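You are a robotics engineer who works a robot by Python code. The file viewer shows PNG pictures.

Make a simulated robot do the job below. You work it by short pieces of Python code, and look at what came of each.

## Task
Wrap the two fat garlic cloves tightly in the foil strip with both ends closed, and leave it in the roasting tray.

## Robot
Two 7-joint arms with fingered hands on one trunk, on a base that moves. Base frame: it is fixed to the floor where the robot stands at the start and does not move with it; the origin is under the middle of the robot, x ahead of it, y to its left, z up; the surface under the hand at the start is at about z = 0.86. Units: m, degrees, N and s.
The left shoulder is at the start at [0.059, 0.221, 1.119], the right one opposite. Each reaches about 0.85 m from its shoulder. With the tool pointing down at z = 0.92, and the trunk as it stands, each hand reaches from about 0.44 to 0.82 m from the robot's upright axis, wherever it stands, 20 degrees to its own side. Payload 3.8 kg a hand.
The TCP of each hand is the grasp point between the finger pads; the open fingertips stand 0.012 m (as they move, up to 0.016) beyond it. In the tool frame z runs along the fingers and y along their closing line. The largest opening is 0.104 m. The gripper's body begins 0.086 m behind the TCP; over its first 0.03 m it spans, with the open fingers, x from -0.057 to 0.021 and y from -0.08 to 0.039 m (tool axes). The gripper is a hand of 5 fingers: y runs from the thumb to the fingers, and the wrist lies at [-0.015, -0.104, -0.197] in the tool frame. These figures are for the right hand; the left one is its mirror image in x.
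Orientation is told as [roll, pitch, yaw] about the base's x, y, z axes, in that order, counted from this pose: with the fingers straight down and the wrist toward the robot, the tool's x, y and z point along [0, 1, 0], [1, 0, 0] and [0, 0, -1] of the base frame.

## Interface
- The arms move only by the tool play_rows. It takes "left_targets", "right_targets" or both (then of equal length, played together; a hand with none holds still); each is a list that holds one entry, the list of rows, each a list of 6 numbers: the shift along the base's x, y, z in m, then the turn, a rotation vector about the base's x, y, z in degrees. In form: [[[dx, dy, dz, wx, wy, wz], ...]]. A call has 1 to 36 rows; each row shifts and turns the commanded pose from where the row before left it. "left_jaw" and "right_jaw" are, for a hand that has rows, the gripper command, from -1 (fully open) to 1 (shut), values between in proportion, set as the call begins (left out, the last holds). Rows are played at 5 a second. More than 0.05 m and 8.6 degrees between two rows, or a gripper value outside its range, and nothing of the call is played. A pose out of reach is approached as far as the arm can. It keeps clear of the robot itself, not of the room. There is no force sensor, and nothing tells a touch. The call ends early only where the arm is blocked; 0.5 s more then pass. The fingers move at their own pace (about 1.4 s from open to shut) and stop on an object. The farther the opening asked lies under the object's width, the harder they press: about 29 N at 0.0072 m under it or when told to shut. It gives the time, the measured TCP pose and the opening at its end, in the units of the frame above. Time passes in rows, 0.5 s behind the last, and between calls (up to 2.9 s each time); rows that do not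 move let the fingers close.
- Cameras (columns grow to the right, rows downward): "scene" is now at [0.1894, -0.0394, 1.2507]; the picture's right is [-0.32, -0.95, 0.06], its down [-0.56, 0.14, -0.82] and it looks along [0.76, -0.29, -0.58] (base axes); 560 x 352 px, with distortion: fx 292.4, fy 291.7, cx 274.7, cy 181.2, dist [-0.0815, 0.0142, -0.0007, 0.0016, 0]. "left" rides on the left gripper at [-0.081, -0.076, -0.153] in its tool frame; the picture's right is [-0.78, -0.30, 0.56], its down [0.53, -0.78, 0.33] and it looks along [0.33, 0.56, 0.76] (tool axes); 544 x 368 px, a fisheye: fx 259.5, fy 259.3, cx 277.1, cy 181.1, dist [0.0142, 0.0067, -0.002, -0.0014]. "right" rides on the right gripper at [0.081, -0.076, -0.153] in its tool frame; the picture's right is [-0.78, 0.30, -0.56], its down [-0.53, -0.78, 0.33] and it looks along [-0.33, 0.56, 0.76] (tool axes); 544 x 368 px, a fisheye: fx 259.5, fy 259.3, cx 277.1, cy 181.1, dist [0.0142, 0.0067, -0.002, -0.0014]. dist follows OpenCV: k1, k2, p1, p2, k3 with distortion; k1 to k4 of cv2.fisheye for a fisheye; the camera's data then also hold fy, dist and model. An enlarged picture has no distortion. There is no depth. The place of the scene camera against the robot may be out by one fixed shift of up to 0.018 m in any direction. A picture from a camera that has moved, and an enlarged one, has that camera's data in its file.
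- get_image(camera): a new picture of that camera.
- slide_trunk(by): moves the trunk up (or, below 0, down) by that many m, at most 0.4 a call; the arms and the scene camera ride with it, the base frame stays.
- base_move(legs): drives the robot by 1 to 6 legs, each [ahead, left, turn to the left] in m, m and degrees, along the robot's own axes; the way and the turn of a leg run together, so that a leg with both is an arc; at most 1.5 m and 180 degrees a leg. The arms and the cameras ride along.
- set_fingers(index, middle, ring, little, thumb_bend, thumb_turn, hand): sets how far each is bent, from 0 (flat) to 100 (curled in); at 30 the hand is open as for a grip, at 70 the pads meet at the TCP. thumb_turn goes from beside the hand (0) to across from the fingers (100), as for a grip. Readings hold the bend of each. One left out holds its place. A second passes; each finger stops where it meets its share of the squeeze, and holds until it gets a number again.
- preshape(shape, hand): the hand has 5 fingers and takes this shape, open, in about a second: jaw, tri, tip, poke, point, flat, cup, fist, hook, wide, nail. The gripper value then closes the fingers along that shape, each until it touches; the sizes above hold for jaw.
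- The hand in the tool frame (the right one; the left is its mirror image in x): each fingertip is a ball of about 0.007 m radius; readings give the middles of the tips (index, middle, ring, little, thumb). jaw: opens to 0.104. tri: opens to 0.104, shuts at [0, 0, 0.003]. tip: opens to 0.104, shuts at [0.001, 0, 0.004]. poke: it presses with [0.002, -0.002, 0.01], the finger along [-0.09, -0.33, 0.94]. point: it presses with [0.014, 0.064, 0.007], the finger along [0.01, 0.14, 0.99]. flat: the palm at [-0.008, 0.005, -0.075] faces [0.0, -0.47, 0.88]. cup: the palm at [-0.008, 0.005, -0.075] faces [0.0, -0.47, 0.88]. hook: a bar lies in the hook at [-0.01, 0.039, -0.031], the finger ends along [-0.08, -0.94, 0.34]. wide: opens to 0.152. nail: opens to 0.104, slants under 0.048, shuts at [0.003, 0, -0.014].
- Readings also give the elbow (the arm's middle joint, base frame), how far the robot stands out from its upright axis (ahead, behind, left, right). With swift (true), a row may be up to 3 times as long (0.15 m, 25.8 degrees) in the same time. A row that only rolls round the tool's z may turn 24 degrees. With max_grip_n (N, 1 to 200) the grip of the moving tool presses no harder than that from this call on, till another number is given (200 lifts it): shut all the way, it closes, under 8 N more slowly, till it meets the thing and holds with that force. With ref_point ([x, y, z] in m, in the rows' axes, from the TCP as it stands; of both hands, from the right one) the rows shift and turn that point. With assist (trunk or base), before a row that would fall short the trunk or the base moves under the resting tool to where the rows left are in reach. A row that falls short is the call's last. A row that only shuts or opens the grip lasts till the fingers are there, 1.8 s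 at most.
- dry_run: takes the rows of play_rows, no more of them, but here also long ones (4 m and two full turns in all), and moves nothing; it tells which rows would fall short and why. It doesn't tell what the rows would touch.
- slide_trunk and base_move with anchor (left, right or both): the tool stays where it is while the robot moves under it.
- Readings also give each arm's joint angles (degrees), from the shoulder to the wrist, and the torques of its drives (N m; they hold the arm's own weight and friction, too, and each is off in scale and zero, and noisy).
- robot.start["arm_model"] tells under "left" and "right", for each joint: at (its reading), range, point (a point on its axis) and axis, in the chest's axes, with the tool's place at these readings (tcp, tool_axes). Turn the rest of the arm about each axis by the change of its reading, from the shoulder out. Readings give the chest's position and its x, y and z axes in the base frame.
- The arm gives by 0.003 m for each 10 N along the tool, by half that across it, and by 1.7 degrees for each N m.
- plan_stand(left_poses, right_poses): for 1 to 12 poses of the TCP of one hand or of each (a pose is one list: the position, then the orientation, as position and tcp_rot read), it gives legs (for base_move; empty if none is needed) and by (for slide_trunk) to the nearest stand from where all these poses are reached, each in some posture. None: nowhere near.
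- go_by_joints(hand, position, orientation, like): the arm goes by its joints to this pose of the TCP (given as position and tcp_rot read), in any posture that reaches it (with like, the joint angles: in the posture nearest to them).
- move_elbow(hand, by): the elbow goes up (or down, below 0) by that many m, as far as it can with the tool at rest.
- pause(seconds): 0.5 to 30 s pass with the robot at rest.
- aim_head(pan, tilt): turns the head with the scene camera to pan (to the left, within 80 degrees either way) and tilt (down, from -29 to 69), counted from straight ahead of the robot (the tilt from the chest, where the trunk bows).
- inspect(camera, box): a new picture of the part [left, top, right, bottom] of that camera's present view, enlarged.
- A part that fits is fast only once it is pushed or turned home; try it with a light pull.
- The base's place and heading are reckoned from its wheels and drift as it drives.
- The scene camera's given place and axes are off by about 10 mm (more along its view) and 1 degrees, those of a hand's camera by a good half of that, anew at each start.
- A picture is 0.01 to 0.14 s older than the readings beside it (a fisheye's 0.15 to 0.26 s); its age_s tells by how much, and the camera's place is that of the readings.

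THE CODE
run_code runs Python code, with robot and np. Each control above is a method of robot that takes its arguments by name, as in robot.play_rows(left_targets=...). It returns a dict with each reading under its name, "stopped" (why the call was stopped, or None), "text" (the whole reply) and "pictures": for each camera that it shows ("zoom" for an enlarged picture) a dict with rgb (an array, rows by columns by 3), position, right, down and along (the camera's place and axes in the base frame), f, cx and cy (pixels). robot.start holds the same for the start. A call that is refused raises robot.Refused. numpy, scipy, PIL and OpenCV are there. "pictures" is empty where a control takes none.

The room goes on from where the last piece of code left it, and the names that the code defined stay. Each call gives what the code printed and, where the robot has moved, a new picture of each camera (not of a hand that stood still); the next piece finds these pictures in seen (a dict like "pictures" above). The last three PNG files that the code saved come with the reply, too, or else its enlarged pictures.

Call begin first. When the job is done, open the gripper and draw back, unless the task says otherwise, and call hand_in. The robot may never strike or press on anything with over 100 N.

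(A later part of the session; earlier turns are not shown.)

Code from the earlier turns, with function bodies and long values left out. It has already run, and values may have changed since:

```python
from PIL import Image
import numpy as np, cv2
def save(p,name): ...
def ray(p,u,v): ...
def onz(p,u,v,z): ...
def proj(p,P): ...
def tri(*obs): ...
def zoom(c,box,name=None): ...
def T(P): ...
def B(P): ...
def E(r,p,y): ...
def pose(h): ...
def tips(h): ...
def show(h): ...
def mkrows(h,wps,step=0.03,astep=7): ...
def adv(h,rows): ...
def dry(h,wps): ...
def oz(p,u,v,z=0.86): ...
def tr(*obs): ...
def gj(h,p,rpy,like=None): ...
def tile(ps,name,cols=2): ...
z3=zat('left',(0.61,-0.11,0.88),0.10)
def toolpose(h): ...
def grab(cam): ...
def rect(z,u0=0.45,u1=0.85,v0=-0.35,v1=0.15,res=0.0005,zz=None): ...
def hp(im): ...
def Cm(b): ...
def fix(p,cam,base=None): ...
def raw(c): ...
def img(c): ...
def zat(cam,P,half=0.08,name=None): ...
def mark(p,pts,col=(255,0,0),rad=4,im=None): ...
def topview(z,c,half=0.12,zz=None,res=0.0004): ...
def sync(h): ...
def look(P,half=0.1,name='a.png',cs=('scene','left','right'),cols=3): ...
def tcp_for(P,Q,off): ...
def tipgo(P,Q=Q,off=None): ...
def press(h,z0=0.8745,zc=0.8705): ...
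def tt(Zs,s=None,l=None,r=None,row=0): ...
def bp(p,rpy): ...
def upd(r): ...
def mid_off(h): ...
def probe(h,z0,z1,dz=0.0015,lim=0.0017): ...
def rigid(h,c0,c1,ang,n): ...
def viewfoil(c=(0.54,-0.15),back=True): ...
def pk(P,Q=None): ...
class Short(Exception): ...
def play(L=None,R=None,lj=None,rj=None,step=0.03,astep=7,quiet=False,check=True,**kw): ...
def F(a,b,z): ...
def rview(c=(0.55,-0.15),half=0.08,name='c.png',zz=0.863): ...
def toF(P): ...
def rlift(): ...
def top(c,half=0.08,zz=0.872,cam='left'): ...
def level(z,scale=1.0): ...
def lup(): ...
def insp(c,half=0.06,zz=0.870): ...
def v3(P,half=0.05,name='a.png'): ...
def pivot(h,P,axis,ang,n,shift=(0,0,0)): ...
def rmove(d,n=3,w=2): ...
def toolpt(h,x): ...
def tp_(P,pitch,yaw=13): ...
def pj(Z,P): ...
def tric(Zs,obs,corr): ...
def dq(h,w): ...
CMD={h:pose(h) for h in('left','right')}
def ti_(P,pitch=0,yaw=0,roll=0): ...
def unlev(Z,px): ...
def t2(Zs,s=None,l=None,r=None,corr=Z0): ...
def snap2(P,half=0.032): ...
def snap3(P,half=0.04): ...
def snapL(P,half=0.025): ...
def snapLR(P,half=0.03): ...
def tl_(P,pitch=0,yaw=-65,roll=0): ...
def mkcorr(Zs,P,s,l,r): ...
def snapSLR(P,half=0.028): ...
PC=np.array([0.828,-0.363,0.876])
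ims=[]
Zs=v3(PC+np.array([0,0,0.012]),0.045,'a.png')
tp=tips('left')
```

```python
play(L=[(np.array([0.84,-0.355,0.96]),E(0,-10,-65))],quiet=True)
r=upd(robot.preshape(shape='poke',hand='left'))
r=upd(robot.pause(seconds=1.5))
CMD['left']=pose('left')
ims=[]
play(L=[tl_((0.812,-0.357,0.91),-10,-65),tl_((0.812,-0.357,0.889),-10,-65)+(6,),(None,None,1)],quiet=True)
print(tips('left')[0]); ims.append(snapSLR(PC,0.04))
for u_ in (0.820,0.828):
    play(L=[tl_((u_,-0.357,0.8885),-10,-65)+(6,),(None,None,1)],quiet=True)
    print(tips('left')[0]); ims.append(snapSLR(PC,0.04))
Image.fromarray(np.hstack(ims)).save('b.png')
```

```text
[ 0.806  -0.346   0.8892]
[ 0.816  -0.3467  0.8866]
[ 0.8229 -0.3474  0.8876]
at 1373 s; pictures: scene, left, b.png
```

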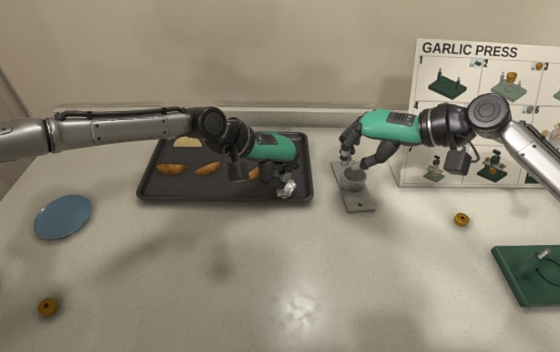

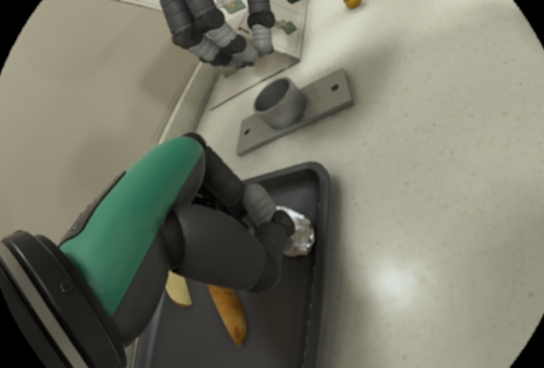

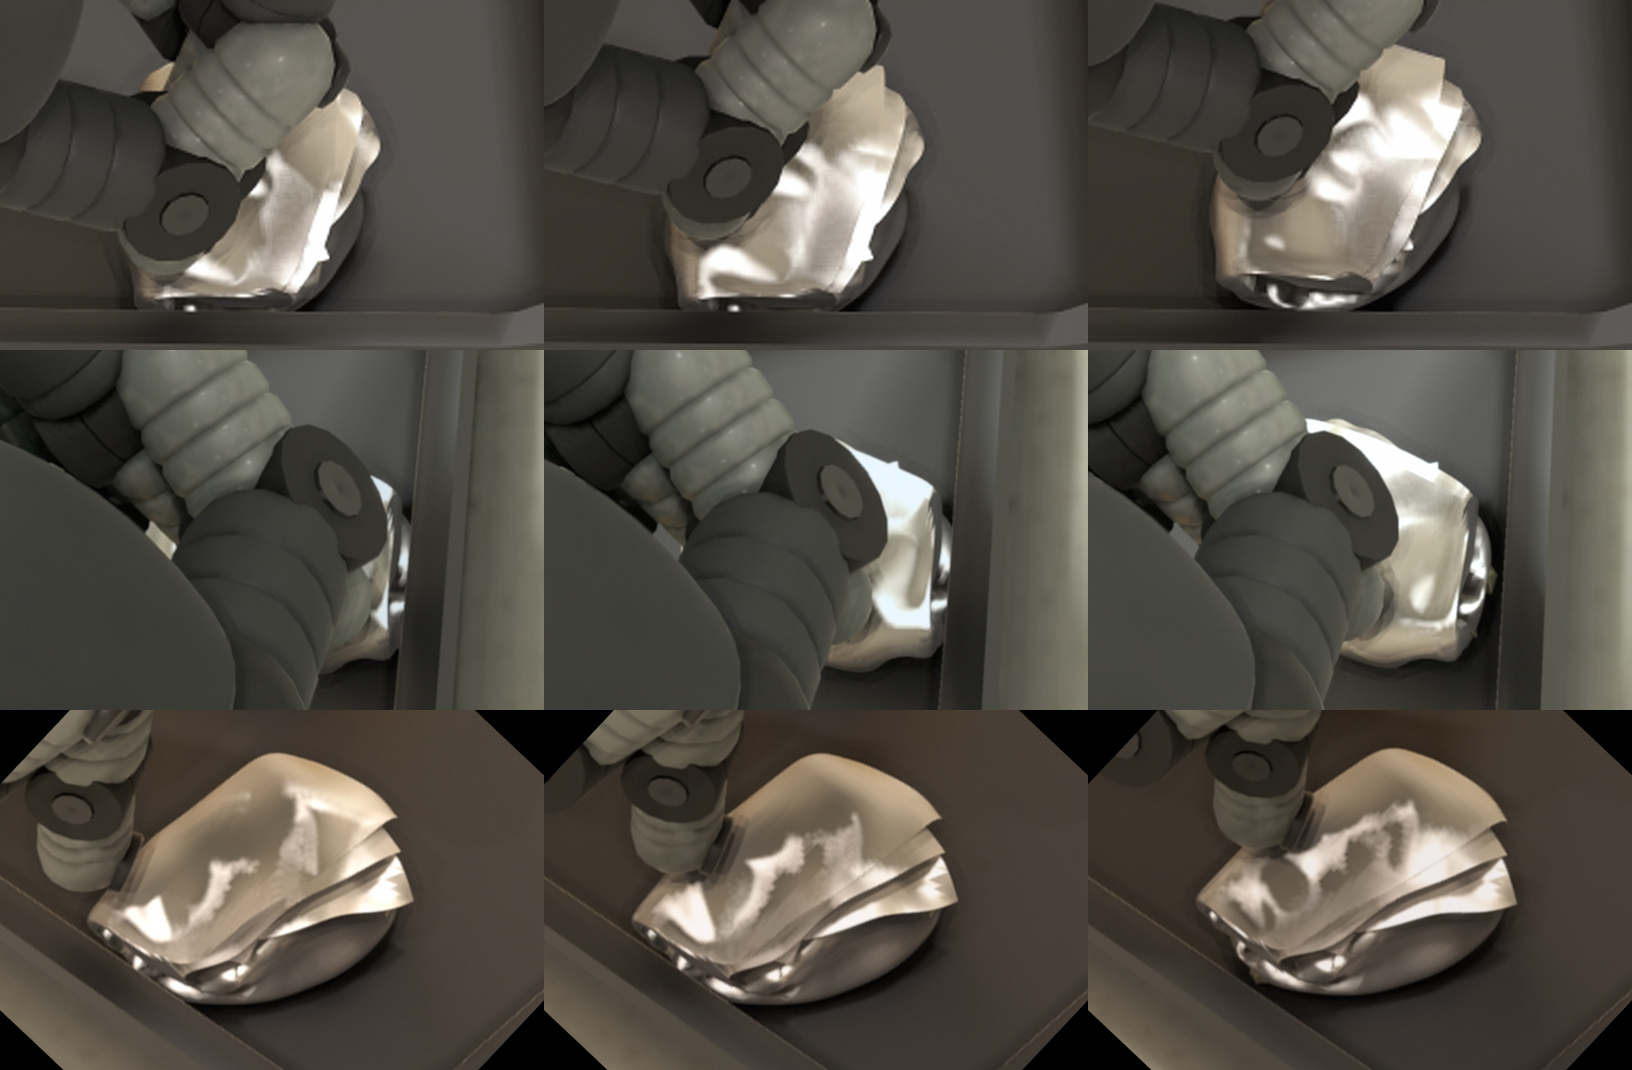

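```python
r=upd(robot.pause(seconds=0.5)); print(r['left_fingertips'],r['left_bend'])
p,q=CMD['left']
play(L=[(p+np.array([-0.003,0,0.012]),None,3)],quiet=True)
r=upd(robot.pause(seconds=0.5)); offl=np.array(r['left_fingertips'][0]); print(offl)
ims=[]
play(L=[tl_((0.817,-0.357,0.900),-10,-65)+(3,),tl_((0.817,-0.357,0.8885),-10,-65)+(5,),(None,None,1)],quiet=True)
print(tips('left')[0]); ims.append(snapSLR(PC,0.04))
for u_ in (0.828,0.840):
    play(L=[tl_((u_,-0.357,0.888),-10,-65)+(8,),(None,None,1)],quiet=True)
    print(tips('left')[0]); ims.append(snapSLR(PC,0.04))
Image.fromarray(np.hstack(ims)).save('b.png')
```

```text
[[-0.0035, -0.0102, -0.0007], [0.0089, -0.0033, -0.0467], [0.0253, -0.0067, -0.0554], [0.0381, -0.0072, -0.0625], [-0.0163, 0.007, -0.0391]] [74.0, 93.0, 95.0, 96.0, 100.0, 86.0]
[-0.0035 -0.0102 -0.0007]
[ 0.817  -0.3548  0.8858]
[ 0.8295 -0.3558  0.8855]
[ 0.8398 -0.3554  0.8855]
at 1381 s; pictures: scene, left, b.png
```

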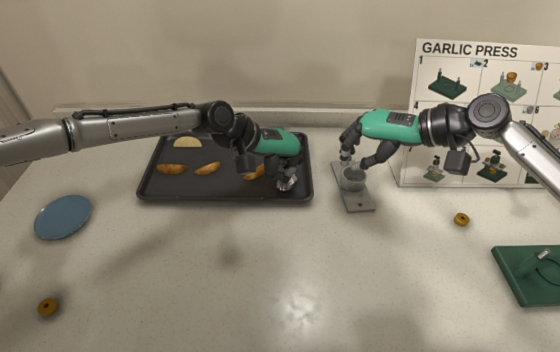

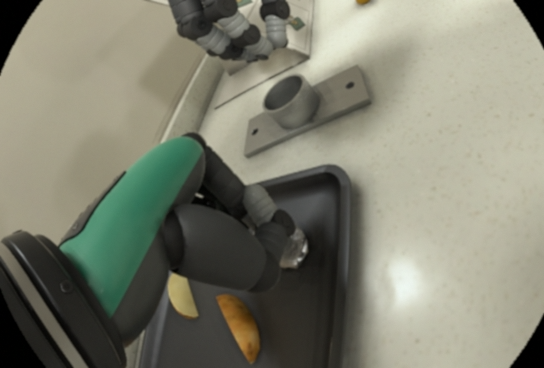

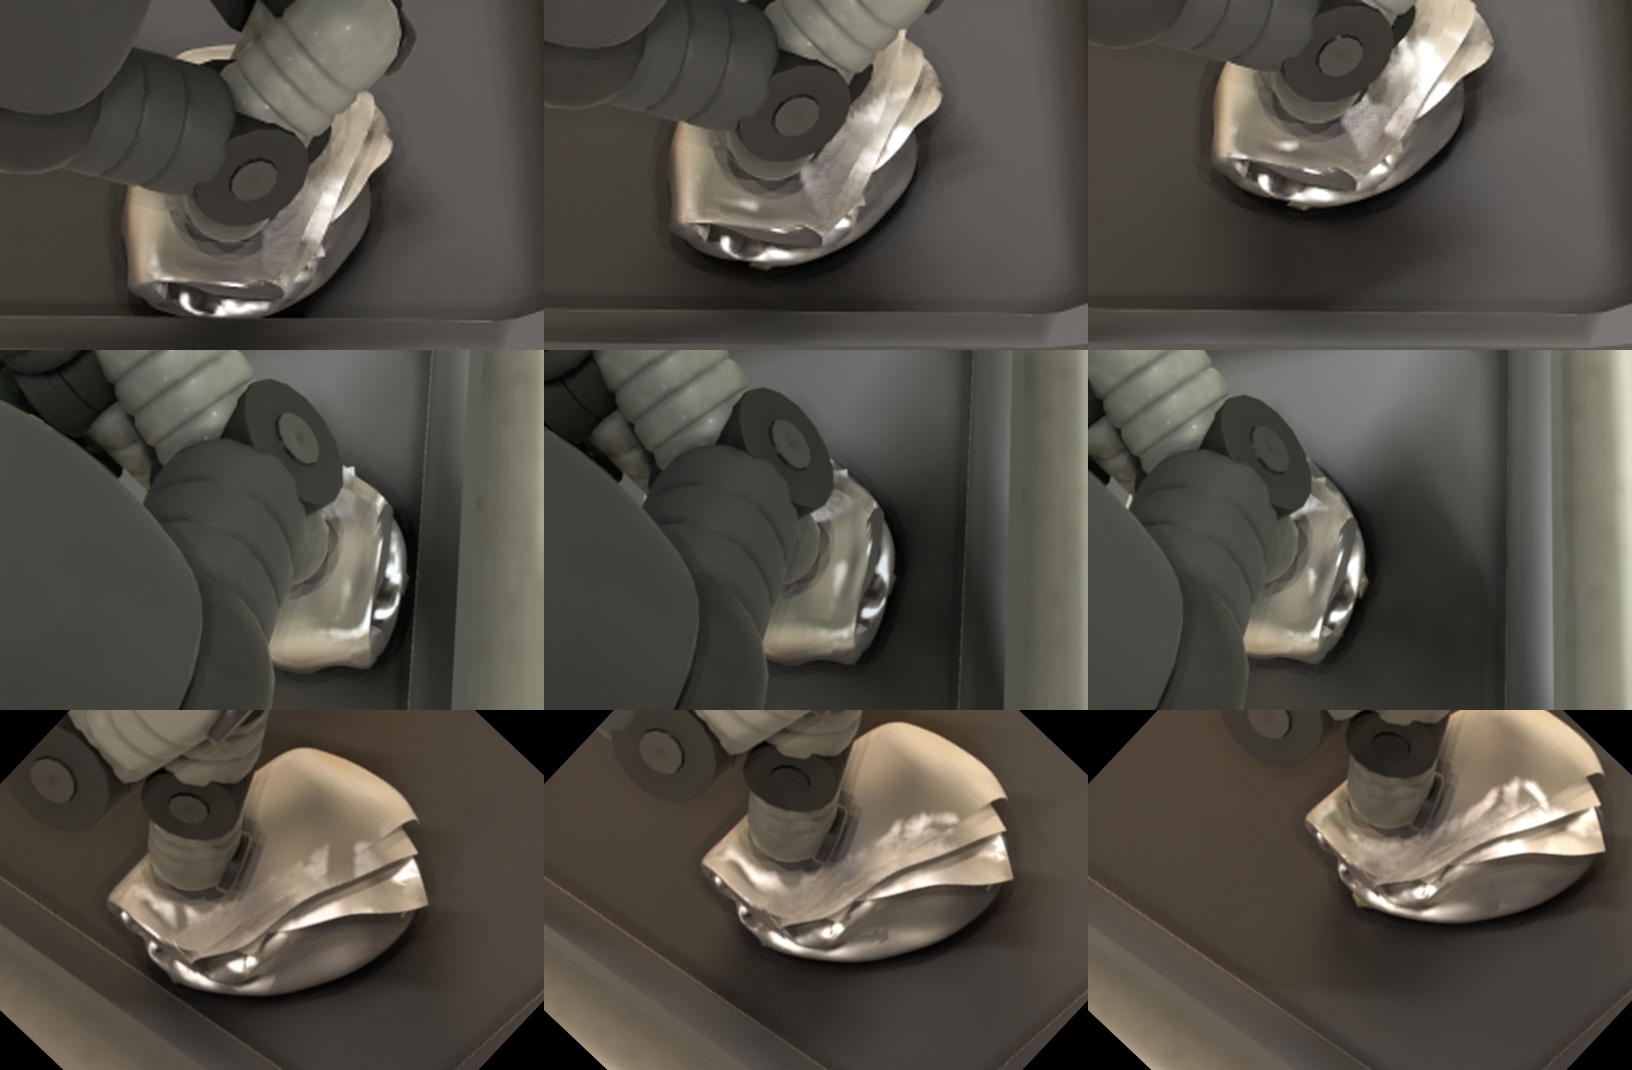

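```python
play(L=[tl_((0.840,-0.357,0.905),-10,-65)+(5,),tl_((0.87,-0.345,0.93),-10,-65)+(4,),(None,None,2)],quiet=True)
PC=np.array([0.848,-0.361,0.876])
Zs=v3(PC,0.042,'a.png')
```

```text
at 1383 s; pictures: scene, left, a.png
```

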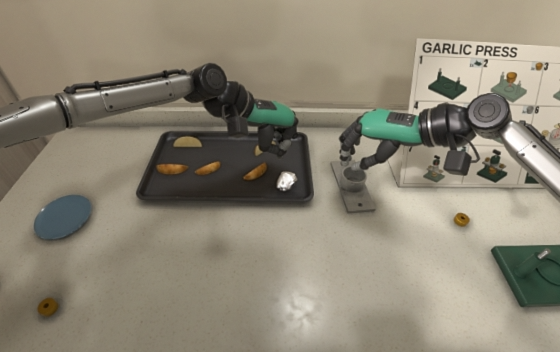

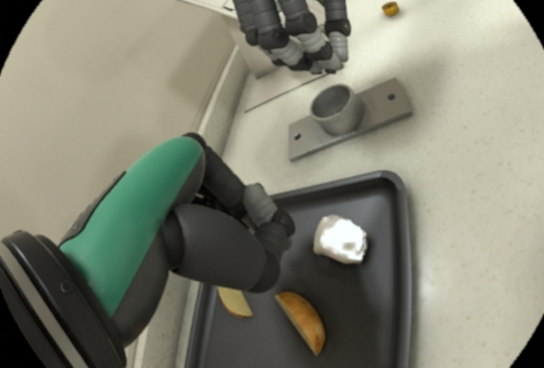

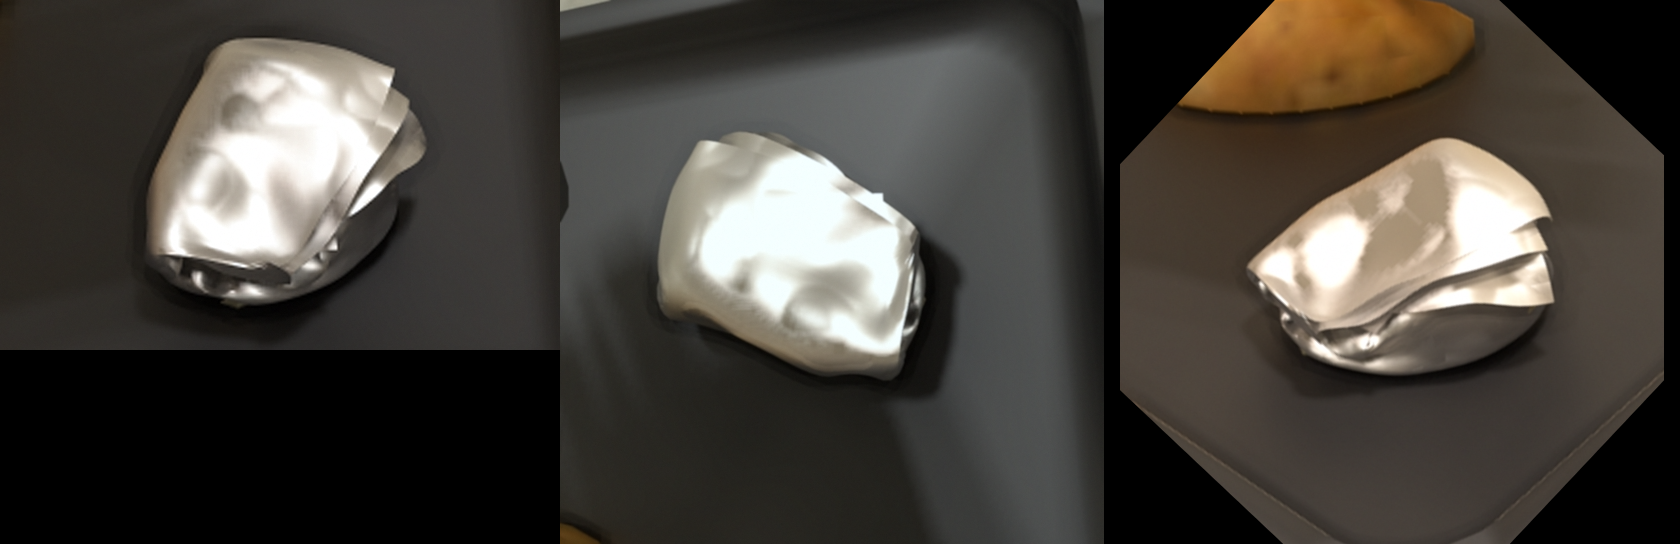

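```python
ims=[]
for P,Q in [((0.93,-0.27,0.95),E(0,-30,-78)),((0.92,-0.27,0.95),E(0,-30,-76)),((0.915,-0.27,0.95),E(0,-32,-76))]:
    m=dq('left',[(np.array(P),Q)]); print(m)
    if 'every' in m:
        play(L=[(np.array(P),Q),(None,None,1)],quiet=True)
        Z=zat('left',PC,0.03); print(T(np.array(Z['position'])))
        ims.append(cv2.resize(level(Z),(800,800),interpolation=cv2.INTER_CUBIC)); break
play(R=[(np.array([0.81,-0.46,0.965]),E(0,-35,30)),(np.array([0.81,-0.44,0.945]),E(0,-50,10)),(None,None,1)],quiet=True)
Z=zat('right',PC,0.03); ims.append(cv2.resize(level(Z),(800,800),interpolation=cv2.INTER_CUBIC))
Image.fromarray(np.hstack(ims)).save('b.png')
```

```text
left hand would fall short: row 1 (row 1: the arm is stretched; short by 0.01 m and 2.0 degrees; the last pose is in reach with the trunk moved by -0.15 m; with assist the robot looks for a place from which the rows are in reach)
every row is in reach
[ 0.8086 -0.1566  1.042 ]
at 1388 s; pictures: scene, right, left, b.png
```

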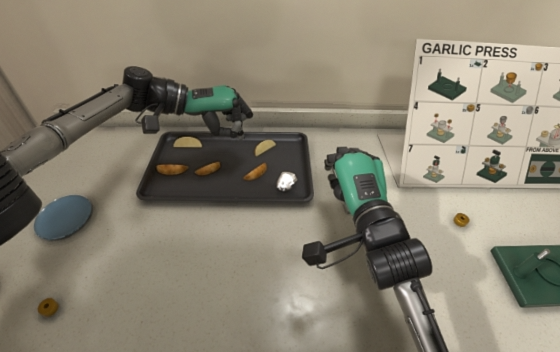

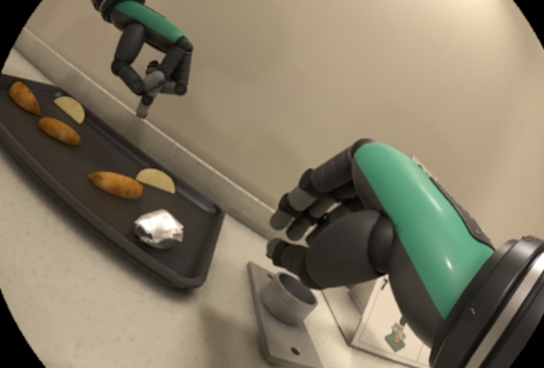

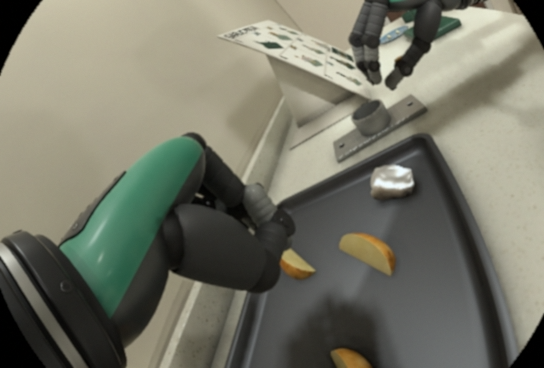

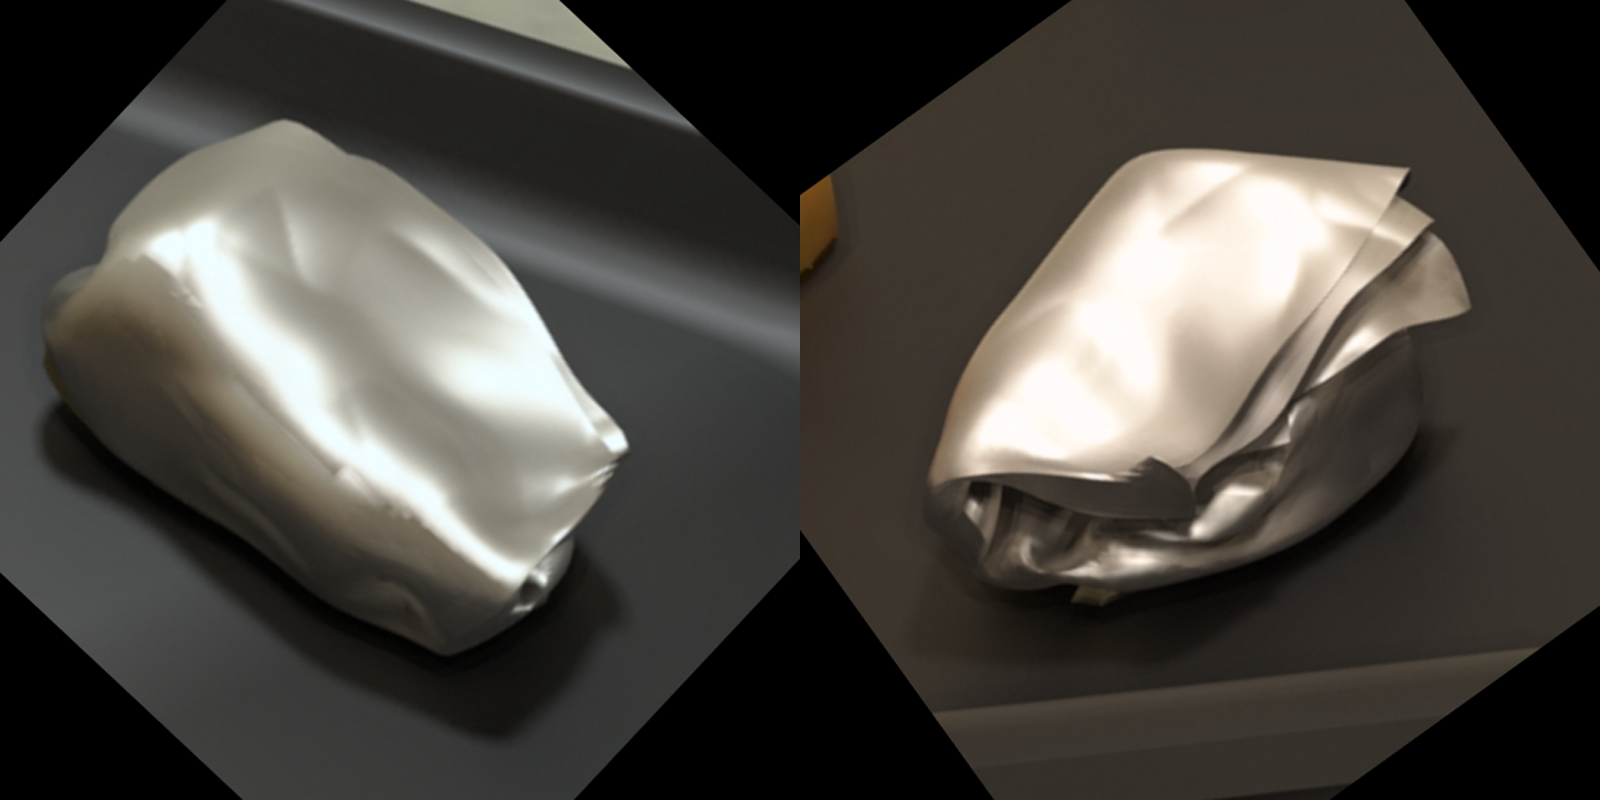

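```python
pl,ql=CMD['left'];pr,qr=CMD['right']
play(L=[(pl+np.array([-0.03,0,0.07]),None),(np.array([0.70,-0.10,1.04]),E(0,-20,-45))],R=[(pr+np.array([0,0,0.07]),None),(np.array([0.70,-0.58,1.04]),E(0,-30,15))])
r=upd(robot.preshape(shape='jaw',hand='left'))
CMD['left']=pose('left')
play(L=[(None,None,8)],R=[(None,None,8)],lj=-1,rj=-1)
r=upd(robot.pause(seconds=5))
Z=zat('scene',np.array([0.90,-0.24,0.87]),0.23)
Image.fromarray(Z['rgb']).resize((1400,875),Image.LANCZOS).save('s.png')
Z2_=zat('scene',PC,0.05)
Image.fromarray(Z2_['rgb']).resize((1120,700),Image.LANCZOS).save('p.png')
```

```text
Traceback (most recent call last):
  File "code275", line 2, in <module>
    play(L=[(pl+np.array([-0.03,0,0.07]),None),(np.array([0.70,-0.10,1.04]),E(0,-20,-45))],R=[(pr+np.array([0,0,0.07]),None),(np.array([0.70,-0.58,1.04]),E(0,-30,15))])
    ~~~~^^^^^^^^^^^^^^^^^^^^^^^^^^^^^^^^^^^^^^^^^^^^^^^^^^^^^^^^^^^^^^^^^^^^^^^^^^^^^^^^^^^^^^^^^^^^^^^^^^^^^^^^^^^^^^^^^^^^^^^^^^^^^^^^^^^^^^^^^^^^^^^^^^^^^^^^^^^^^^^^
  File "code62", line 13, in play
    if 'would fall short' in d: raise Short('dry: '+d.split('\n')[0])
                                ^^^^^^^^^^^^^^^^^^^^^^^^^^^^^^^^^^^^^
Short: dry: right hand would fall short: row 9 (row 9: joint 4 at its end (1 is at the shoulder); short by 0.011 m and 1.0 degrees; the last pose is in reach with the trunk moved by 0.05 m; with assist the robot looks for a place from which the rows are in reach)
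at 1388 s; pictures: scene
```

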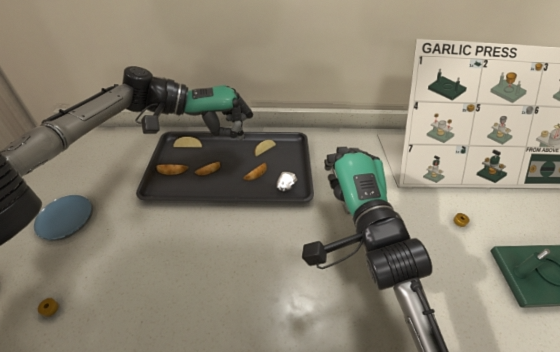

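```python
pl,ql=CMD['left'];pr,qr=CMD['right']
play(L=[(pl+np.array([-0.03,0,0.07]),None),(np.array([0.82,-0.12,1.04]),E(0,-25,-45))],R=[(pr+np.array([0,0,0.07]),None),(np.array([0.79,-0.50,1.03]),E(0,-45,12))])
r=upd(robot.base_move(legs=[[-0.18,0,0]]))
print(r['stopped'],r['robot x, y, heading'])
r=upd(robot.preshape(shape='jaw',hand='left'))
CMD={h:pose(h) for h in('left','right')}
play(L=[(None,None,8)],R=[(None,None,8)],lj=-1,rj=-1)
r=upd(robot.pause(seconds=5))
print(tips('left')[:,2].min(),tips('right')[:,2].min())
Z=zat('scene',np.array([0.90,-0.24,0.87]),0.23)
Image.fromarray(Z['rgb']).resize((1400,875),Image.LANCZOS).save('s.png')
Z2_=zat('scene',PC,0.05)
Image.fromarray(Z2_['rgb']).resize((1120,700),Image.LANCZOS).save('p.png')
```

```text
left [ 0.8199 -0.1172  1.0376] [ -0.  -25.2 -45.4] gap 0.0 bend [74.0, 93.0, 95.0, 96.0, 100.0, 86.0] elbow [0.407 0.154 1.204] q [80.8, 72.9, -83.6, 102.5, 117.3, -27.4, -37.1] t 1390.0
   err [-0.0001  0.0028 -0.0024] [-0.1 -0.1 -0.4]
right [ 0.7899 -0.501   1.0299] [  0.2 -45.   11.6] gap 0.005 bend [68.0, 68.0, 68.0, 68.0, 68.0, 100.0] elbow [ 0.311 -0.684  0.959] q [-0.2, 25.7, -8.9, 130.8, 4.7, -39.7, 21.0] t 1390.0
   err [-0.0001 -0.001  -0.0001] [ 0.1  0.  -0.3]
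None [-0.0485, -0.3485, -21.7]
left [ 0.6359 -0.1175  1.0383] [ -0.  -25.2 -45.4] gap 0.0987 bend [30.0, 30.0, 30.0, 31.0, 34.0, 97.0] elbow [0.22  0.156 1.203] q [80.8, 72.7, -83.6, 102.3, 117.4, -27.6, -37.2] t 1396.0
   err [ 0.0001  0.     -0.0001] [-0.1 -0.1  0. ]
right [ 0.6085 -0.5027  1.0298] [  0.2 -45.   11.6] gap 0.0983 bend [30.0, 30.0, 30.0, 30.0, 34.0, 97.0] elbow [ 0.128 -0.68   0.961] q [-0.2, 25.7, -8.9, 130.8, 4.7, -39.7, 21.0] t 1396.0
   err [ 0.0001  0.     -0.0001] [0. 0. 0.]
1.0111777854346804 0.9871619633629815
at 1401 s; pictures: scene, right, left, s.png, p.png
```

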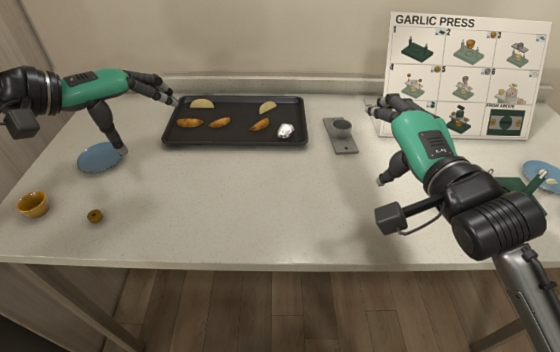

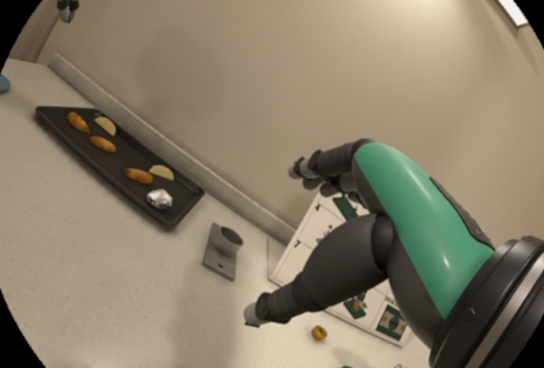

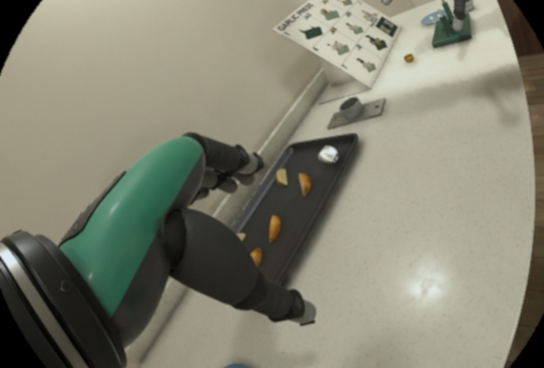

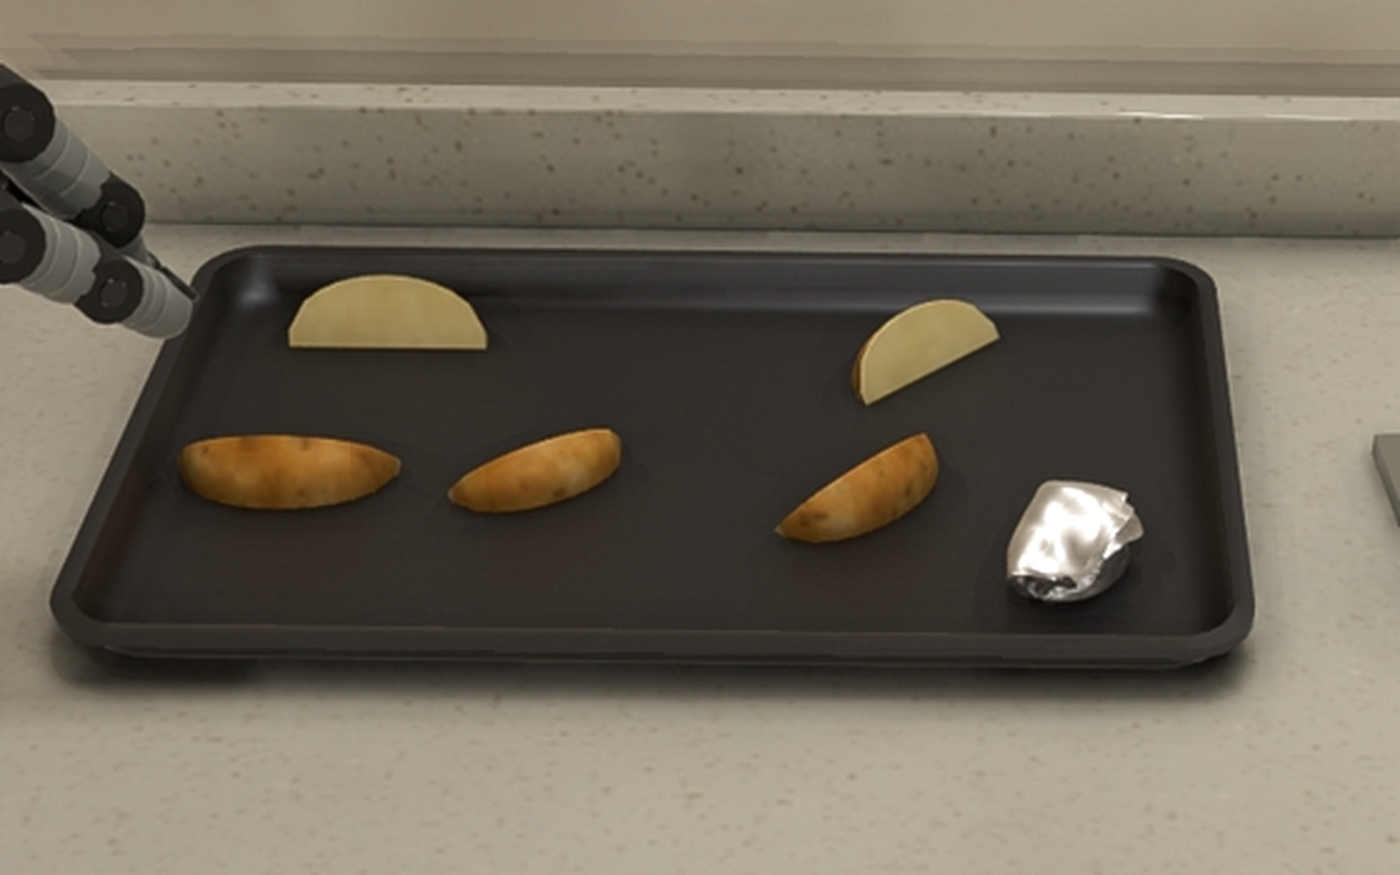

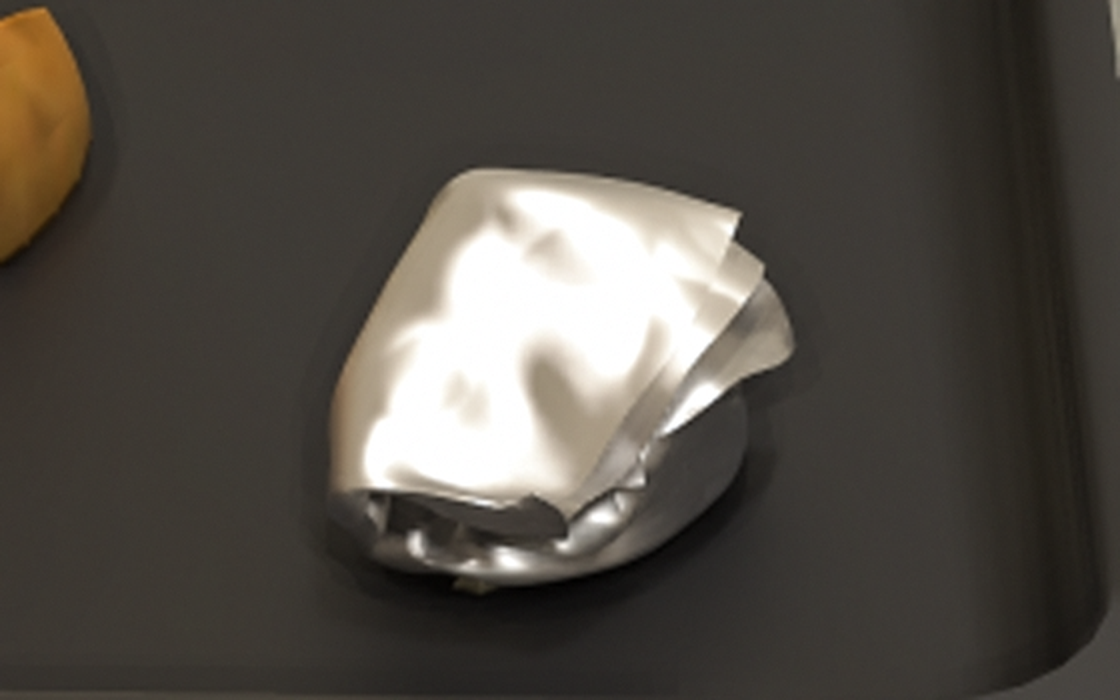

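```python
a=robot.inspect(camera='scene',box=[60,125,150,185])['pictures']['zoom']['rgb']
r=upd(robot.aim_head(pan=-30,tilt=35))
pic=robot.get_image(camera='scene')['pictures']['scene']
Image.fromarray(pic['rgb']).resize((1120,704),Image.LANCZOS).save('s.png')
Image.fromarray(a).save('p.png')
```

```text
at 1402 s; pictures: scene, s.png, p.png
```

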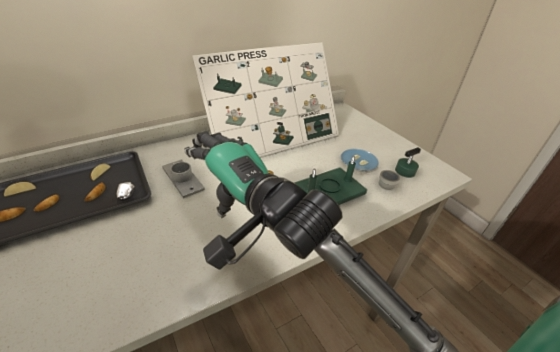

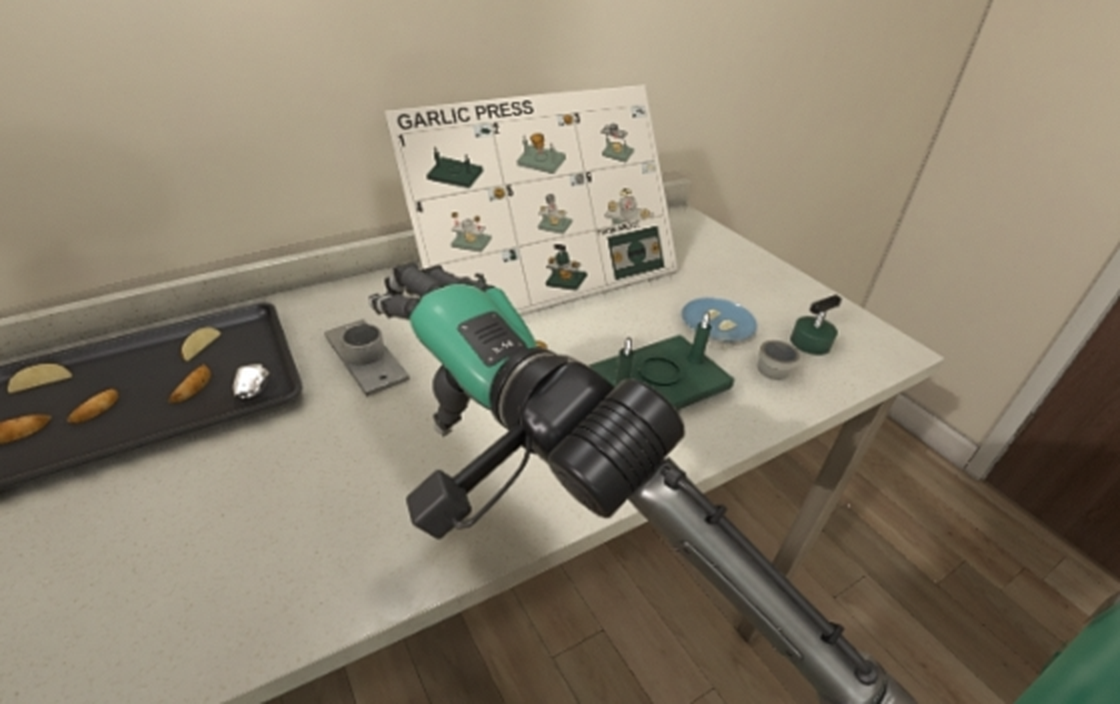

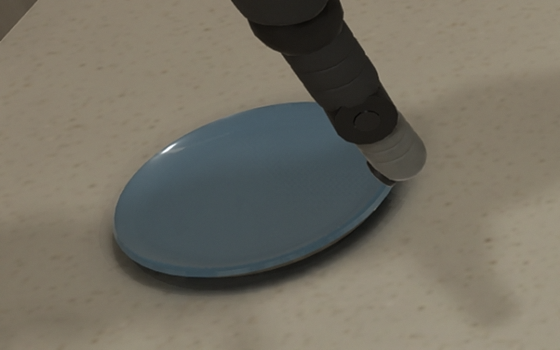

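```python
Z=robot.inspect(camera='scene',box=[332,142,388,178])['pictures']['zoom']
Image.fromarray(Z['rgb']).resize((1120,int(1120*Z['rgb'].shape[0]/Z['rgb'].shape[1])),Image.LANCZOS).save('p.png')
print(Z['rgb'].shape,Z['f'],T(np.array(Z['position'])))
Zfar=Z
```

```text
(350, 560, 3) 2800.8 [ 0.2132 -0.3969  1.3526]
at 1402 s; pictures: p.png
```

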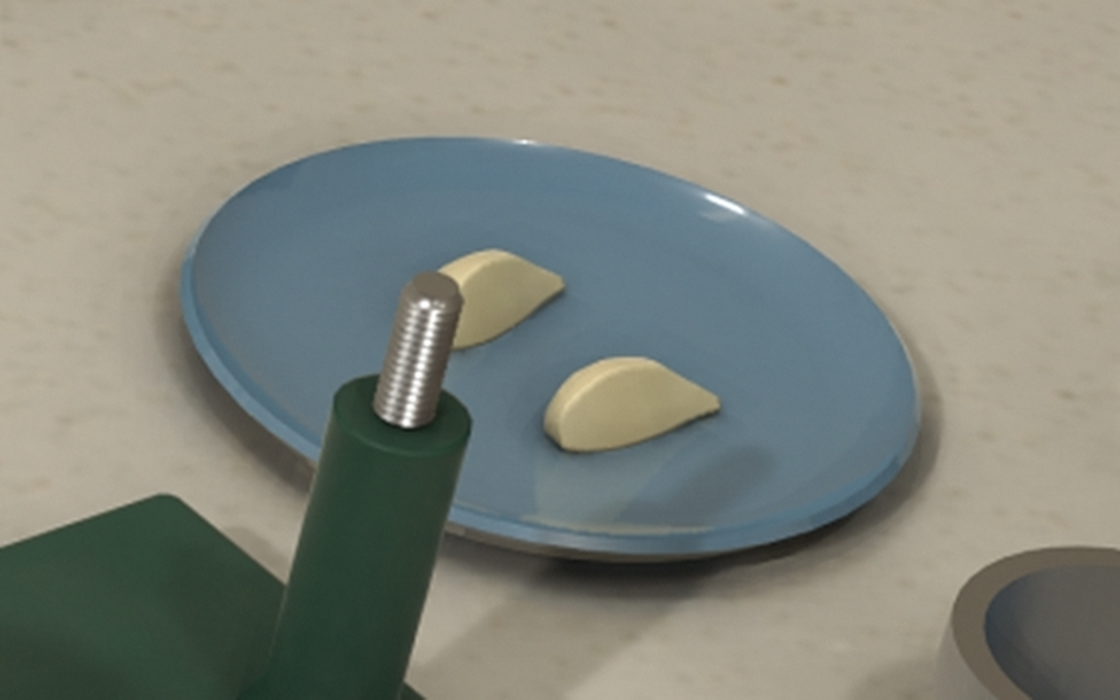

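```python
a=oz(Zfar,552/2,432/2,0.872);b=oz(Zfar,720/2,404/2,0.872);print(a,b,np.linalg.norm(a-b))
a=oz(Zfar,182/2,280/2,0.872);b=oz(Zfar,920/2,410/2,0.872);print('plate',np.linalg.norm(a-b))
import os,glob
print(sorted([(round(os.path.getmtime(f)),f) for f in glob.glob('*.png')])[:40])
cands=[]
for k_,v_ in list(globals().items()):
    if isinstance(v_,dict) and 'rgb' in v_ and 'along' in v_:
        try:
            c_=oz(v_,v_['cx'],v_['cy'],0.87); cands.append((k_,np.round(c_,3).tolist(),round(v_['f'])))
        except Exception as e: pass
print(cands)
print(robot.start['pictures'].keys())
```

```text
[ 0.6933 -0.9746  0.872 ] [ 0.6872 -1.0034  0.872 ] 0.029440926865086054
plate 0.11299790572529395
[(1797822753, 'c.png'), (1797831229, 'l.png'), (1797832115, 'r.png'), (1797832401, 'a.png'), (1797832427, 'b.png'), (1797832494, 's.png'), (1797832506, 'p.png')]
[('S', [0.836, -0.319, 0.87], 292), ('zr', [0.693, -0.368, 0.87], 244), ('zl', [0.969, -0.142, 0.87], 535), ('zs', [0.668, -0.146, 0.87], 895), ('z1', [0.675, -0.145, 0.87], 1261), ('z2', [0.499, -0.196, 0.87], 668), ('z3', [0.825, 0.163, 0.87], 536), ('z0', [0.668, -0.146, 0.87], 919), ('Z', [0.739, -0.713, 0.87], 2801), ('zz', [0.511, -0.345, 0.87], 913), ('zi', [0.693, -0.368, 0.87], 1469), ('za', [0.309, -0.287, 0.87], 947), ('zb', [0.533, -0.388, 0.87], 1248), ('L_', [0.713, -0.223, 0.87], 530), ('S_', [0.67, -0.146, 0.87], 2414), ('R_', [0.435, -0.3, 0.87], 1141), ('pA', [0.566, -0.153, 0.87], 260), ('pB', [0.434, -0.045, 0.87], 260), ('Zl', [0.783, -0.428, 0.87], 524), ('Zr', [0.945, -0.334, 0.87], 2029), ('Z2_', [0.673, -0.336, 0.87], 4064), ('pic', [0.739, -0.713, 0.87], 292), ('Zfar', [0.739, -0.713, 0.87], 2801)]
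dict_keys(['scene', 'right', 'left'])
at 1402 s; pictures: none, as the robot has not moved
```

```python
ims=[]
for nm,Zx in [('z3',z3),('start scene',robot.start['pictures']['scene']),('start left',robot.start['pictures']['left'])]:
    try:
        im=rect(Zx,u0=0.67,u1=0.82,v0=0.015,v1=0.165,res=0.00025,zz=0.872)
        im=np.array(im); print(nm,im.shape); ims.append(im[:600,:600])
    except Exception as e: print(nm,e)
try:
    im=np.array(rect(Zfar,u0=0.63,u1=0.78,v0=-1.07,v1=-0.92,res=0.00025,zz=0.872)); ims.append(im[:600,:600])
except Exception as e: print(e)
Image.fromarray(np.hstack(ims)).save('b.png')
Image.fromarray(z3['rgb']).save('p.png')
```

```text
z3 (600, 601, 3)
start scene (600, 601, 3)
start left (600, 601, 3)
at 1402 s; pictures: p.png
```

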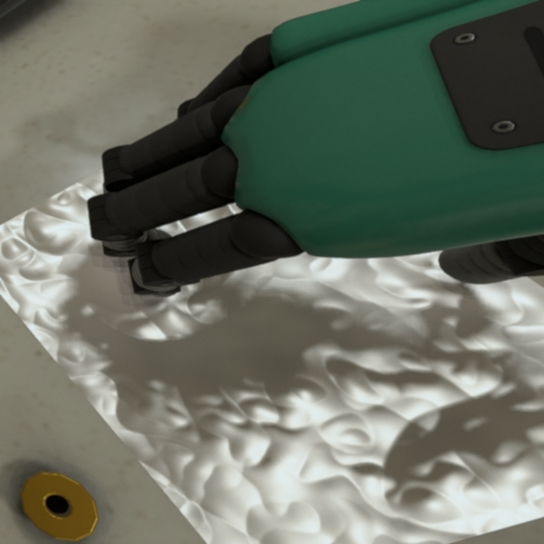

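```python
print([i.shape for i in ims],[i.dtype for i in ims])
Image.fromarray(np.vstack([np.hstack(ims[:2]),np.hstack(ims[2:4])]).astype(np.uint8)).save('cmp.png')
Image.fromarray(robot.start['pictures']['scene']['rgb']).resize((1120,704),Image.LANCZOS).save('st.png')
```

```text
[(600, 600, 3), (600, 600, 3), (600, 600, 3), (600, 600, 3)] [dtype('uint8'), dtype('uint8'), dtype('uint8'), dtype('uint8')]
at 1402 s; pictures: cmp.png, st.png
```

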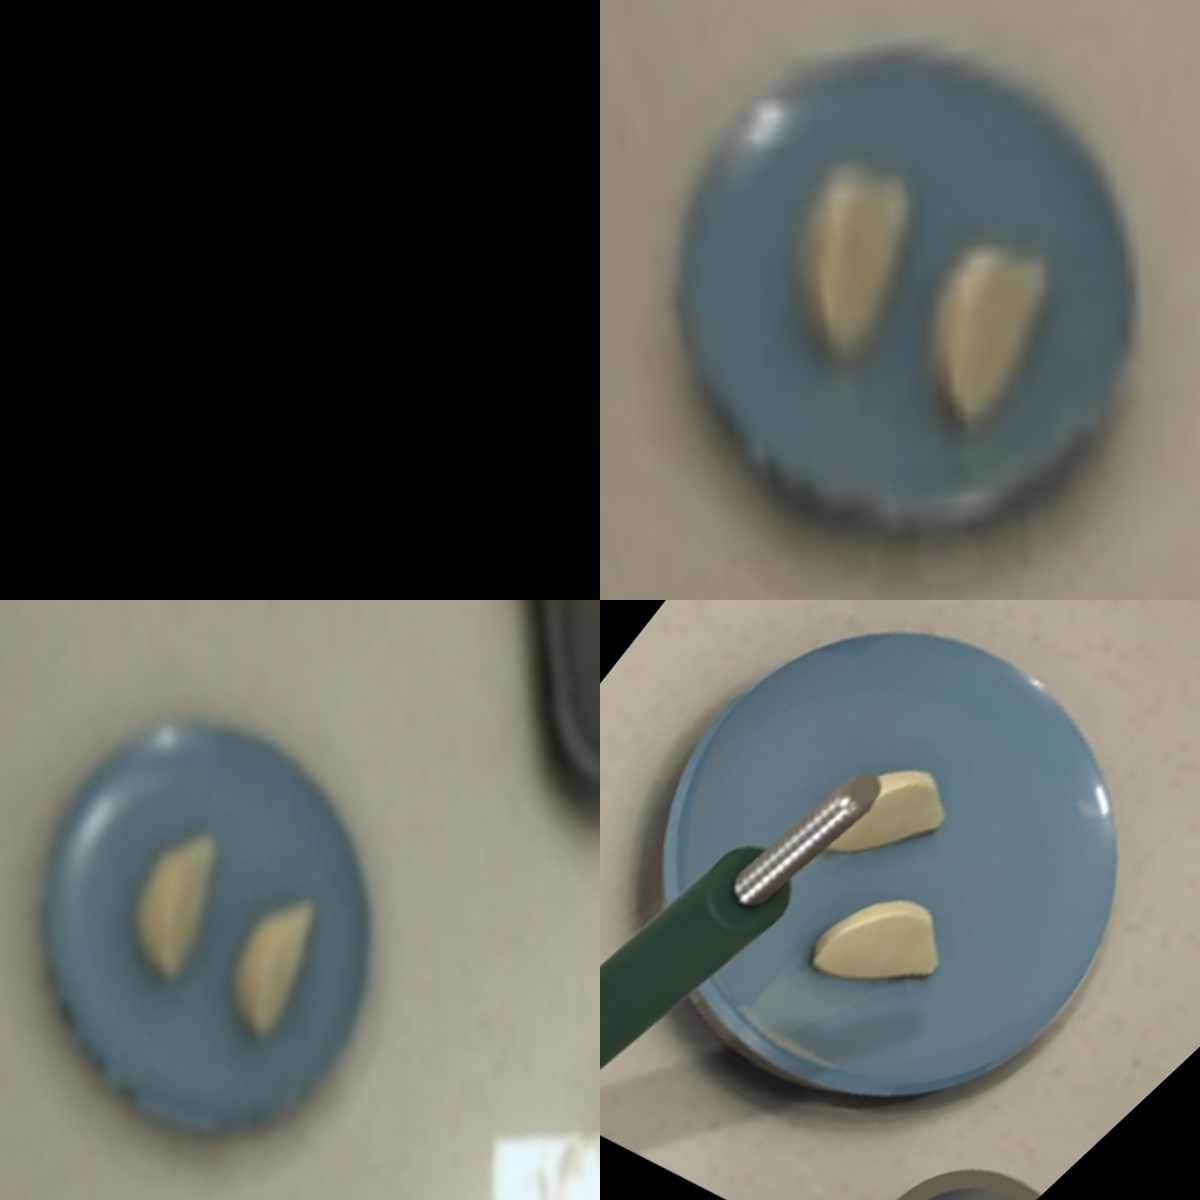

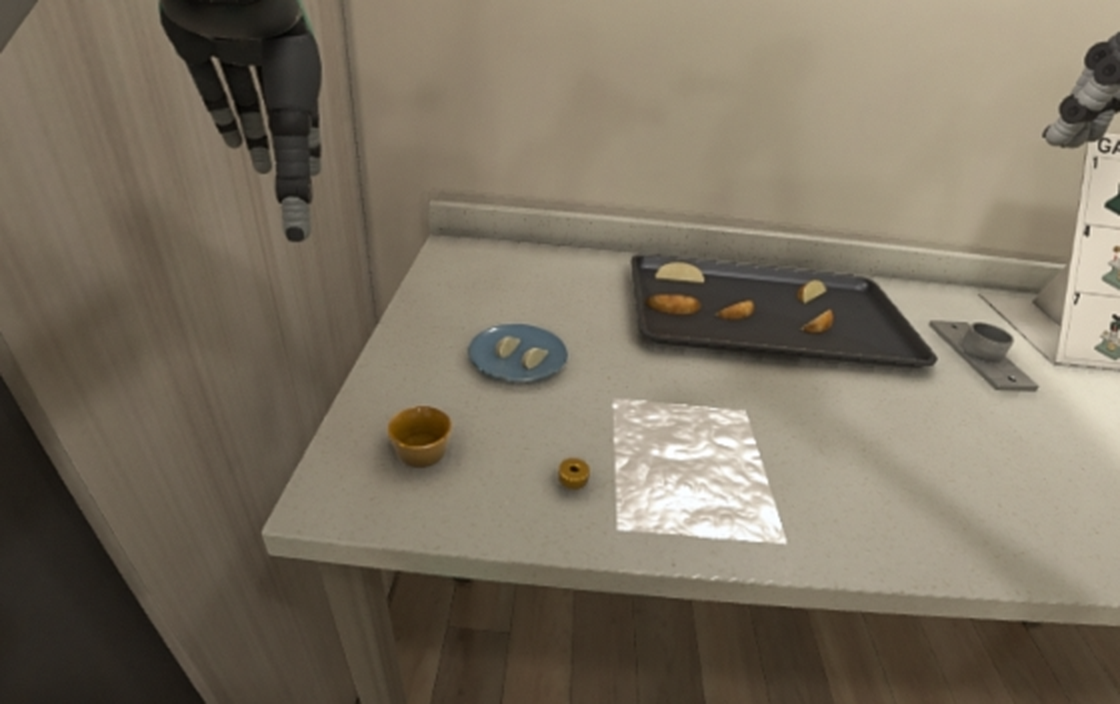

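Request:
hand_in()

```text
Handed in.
```

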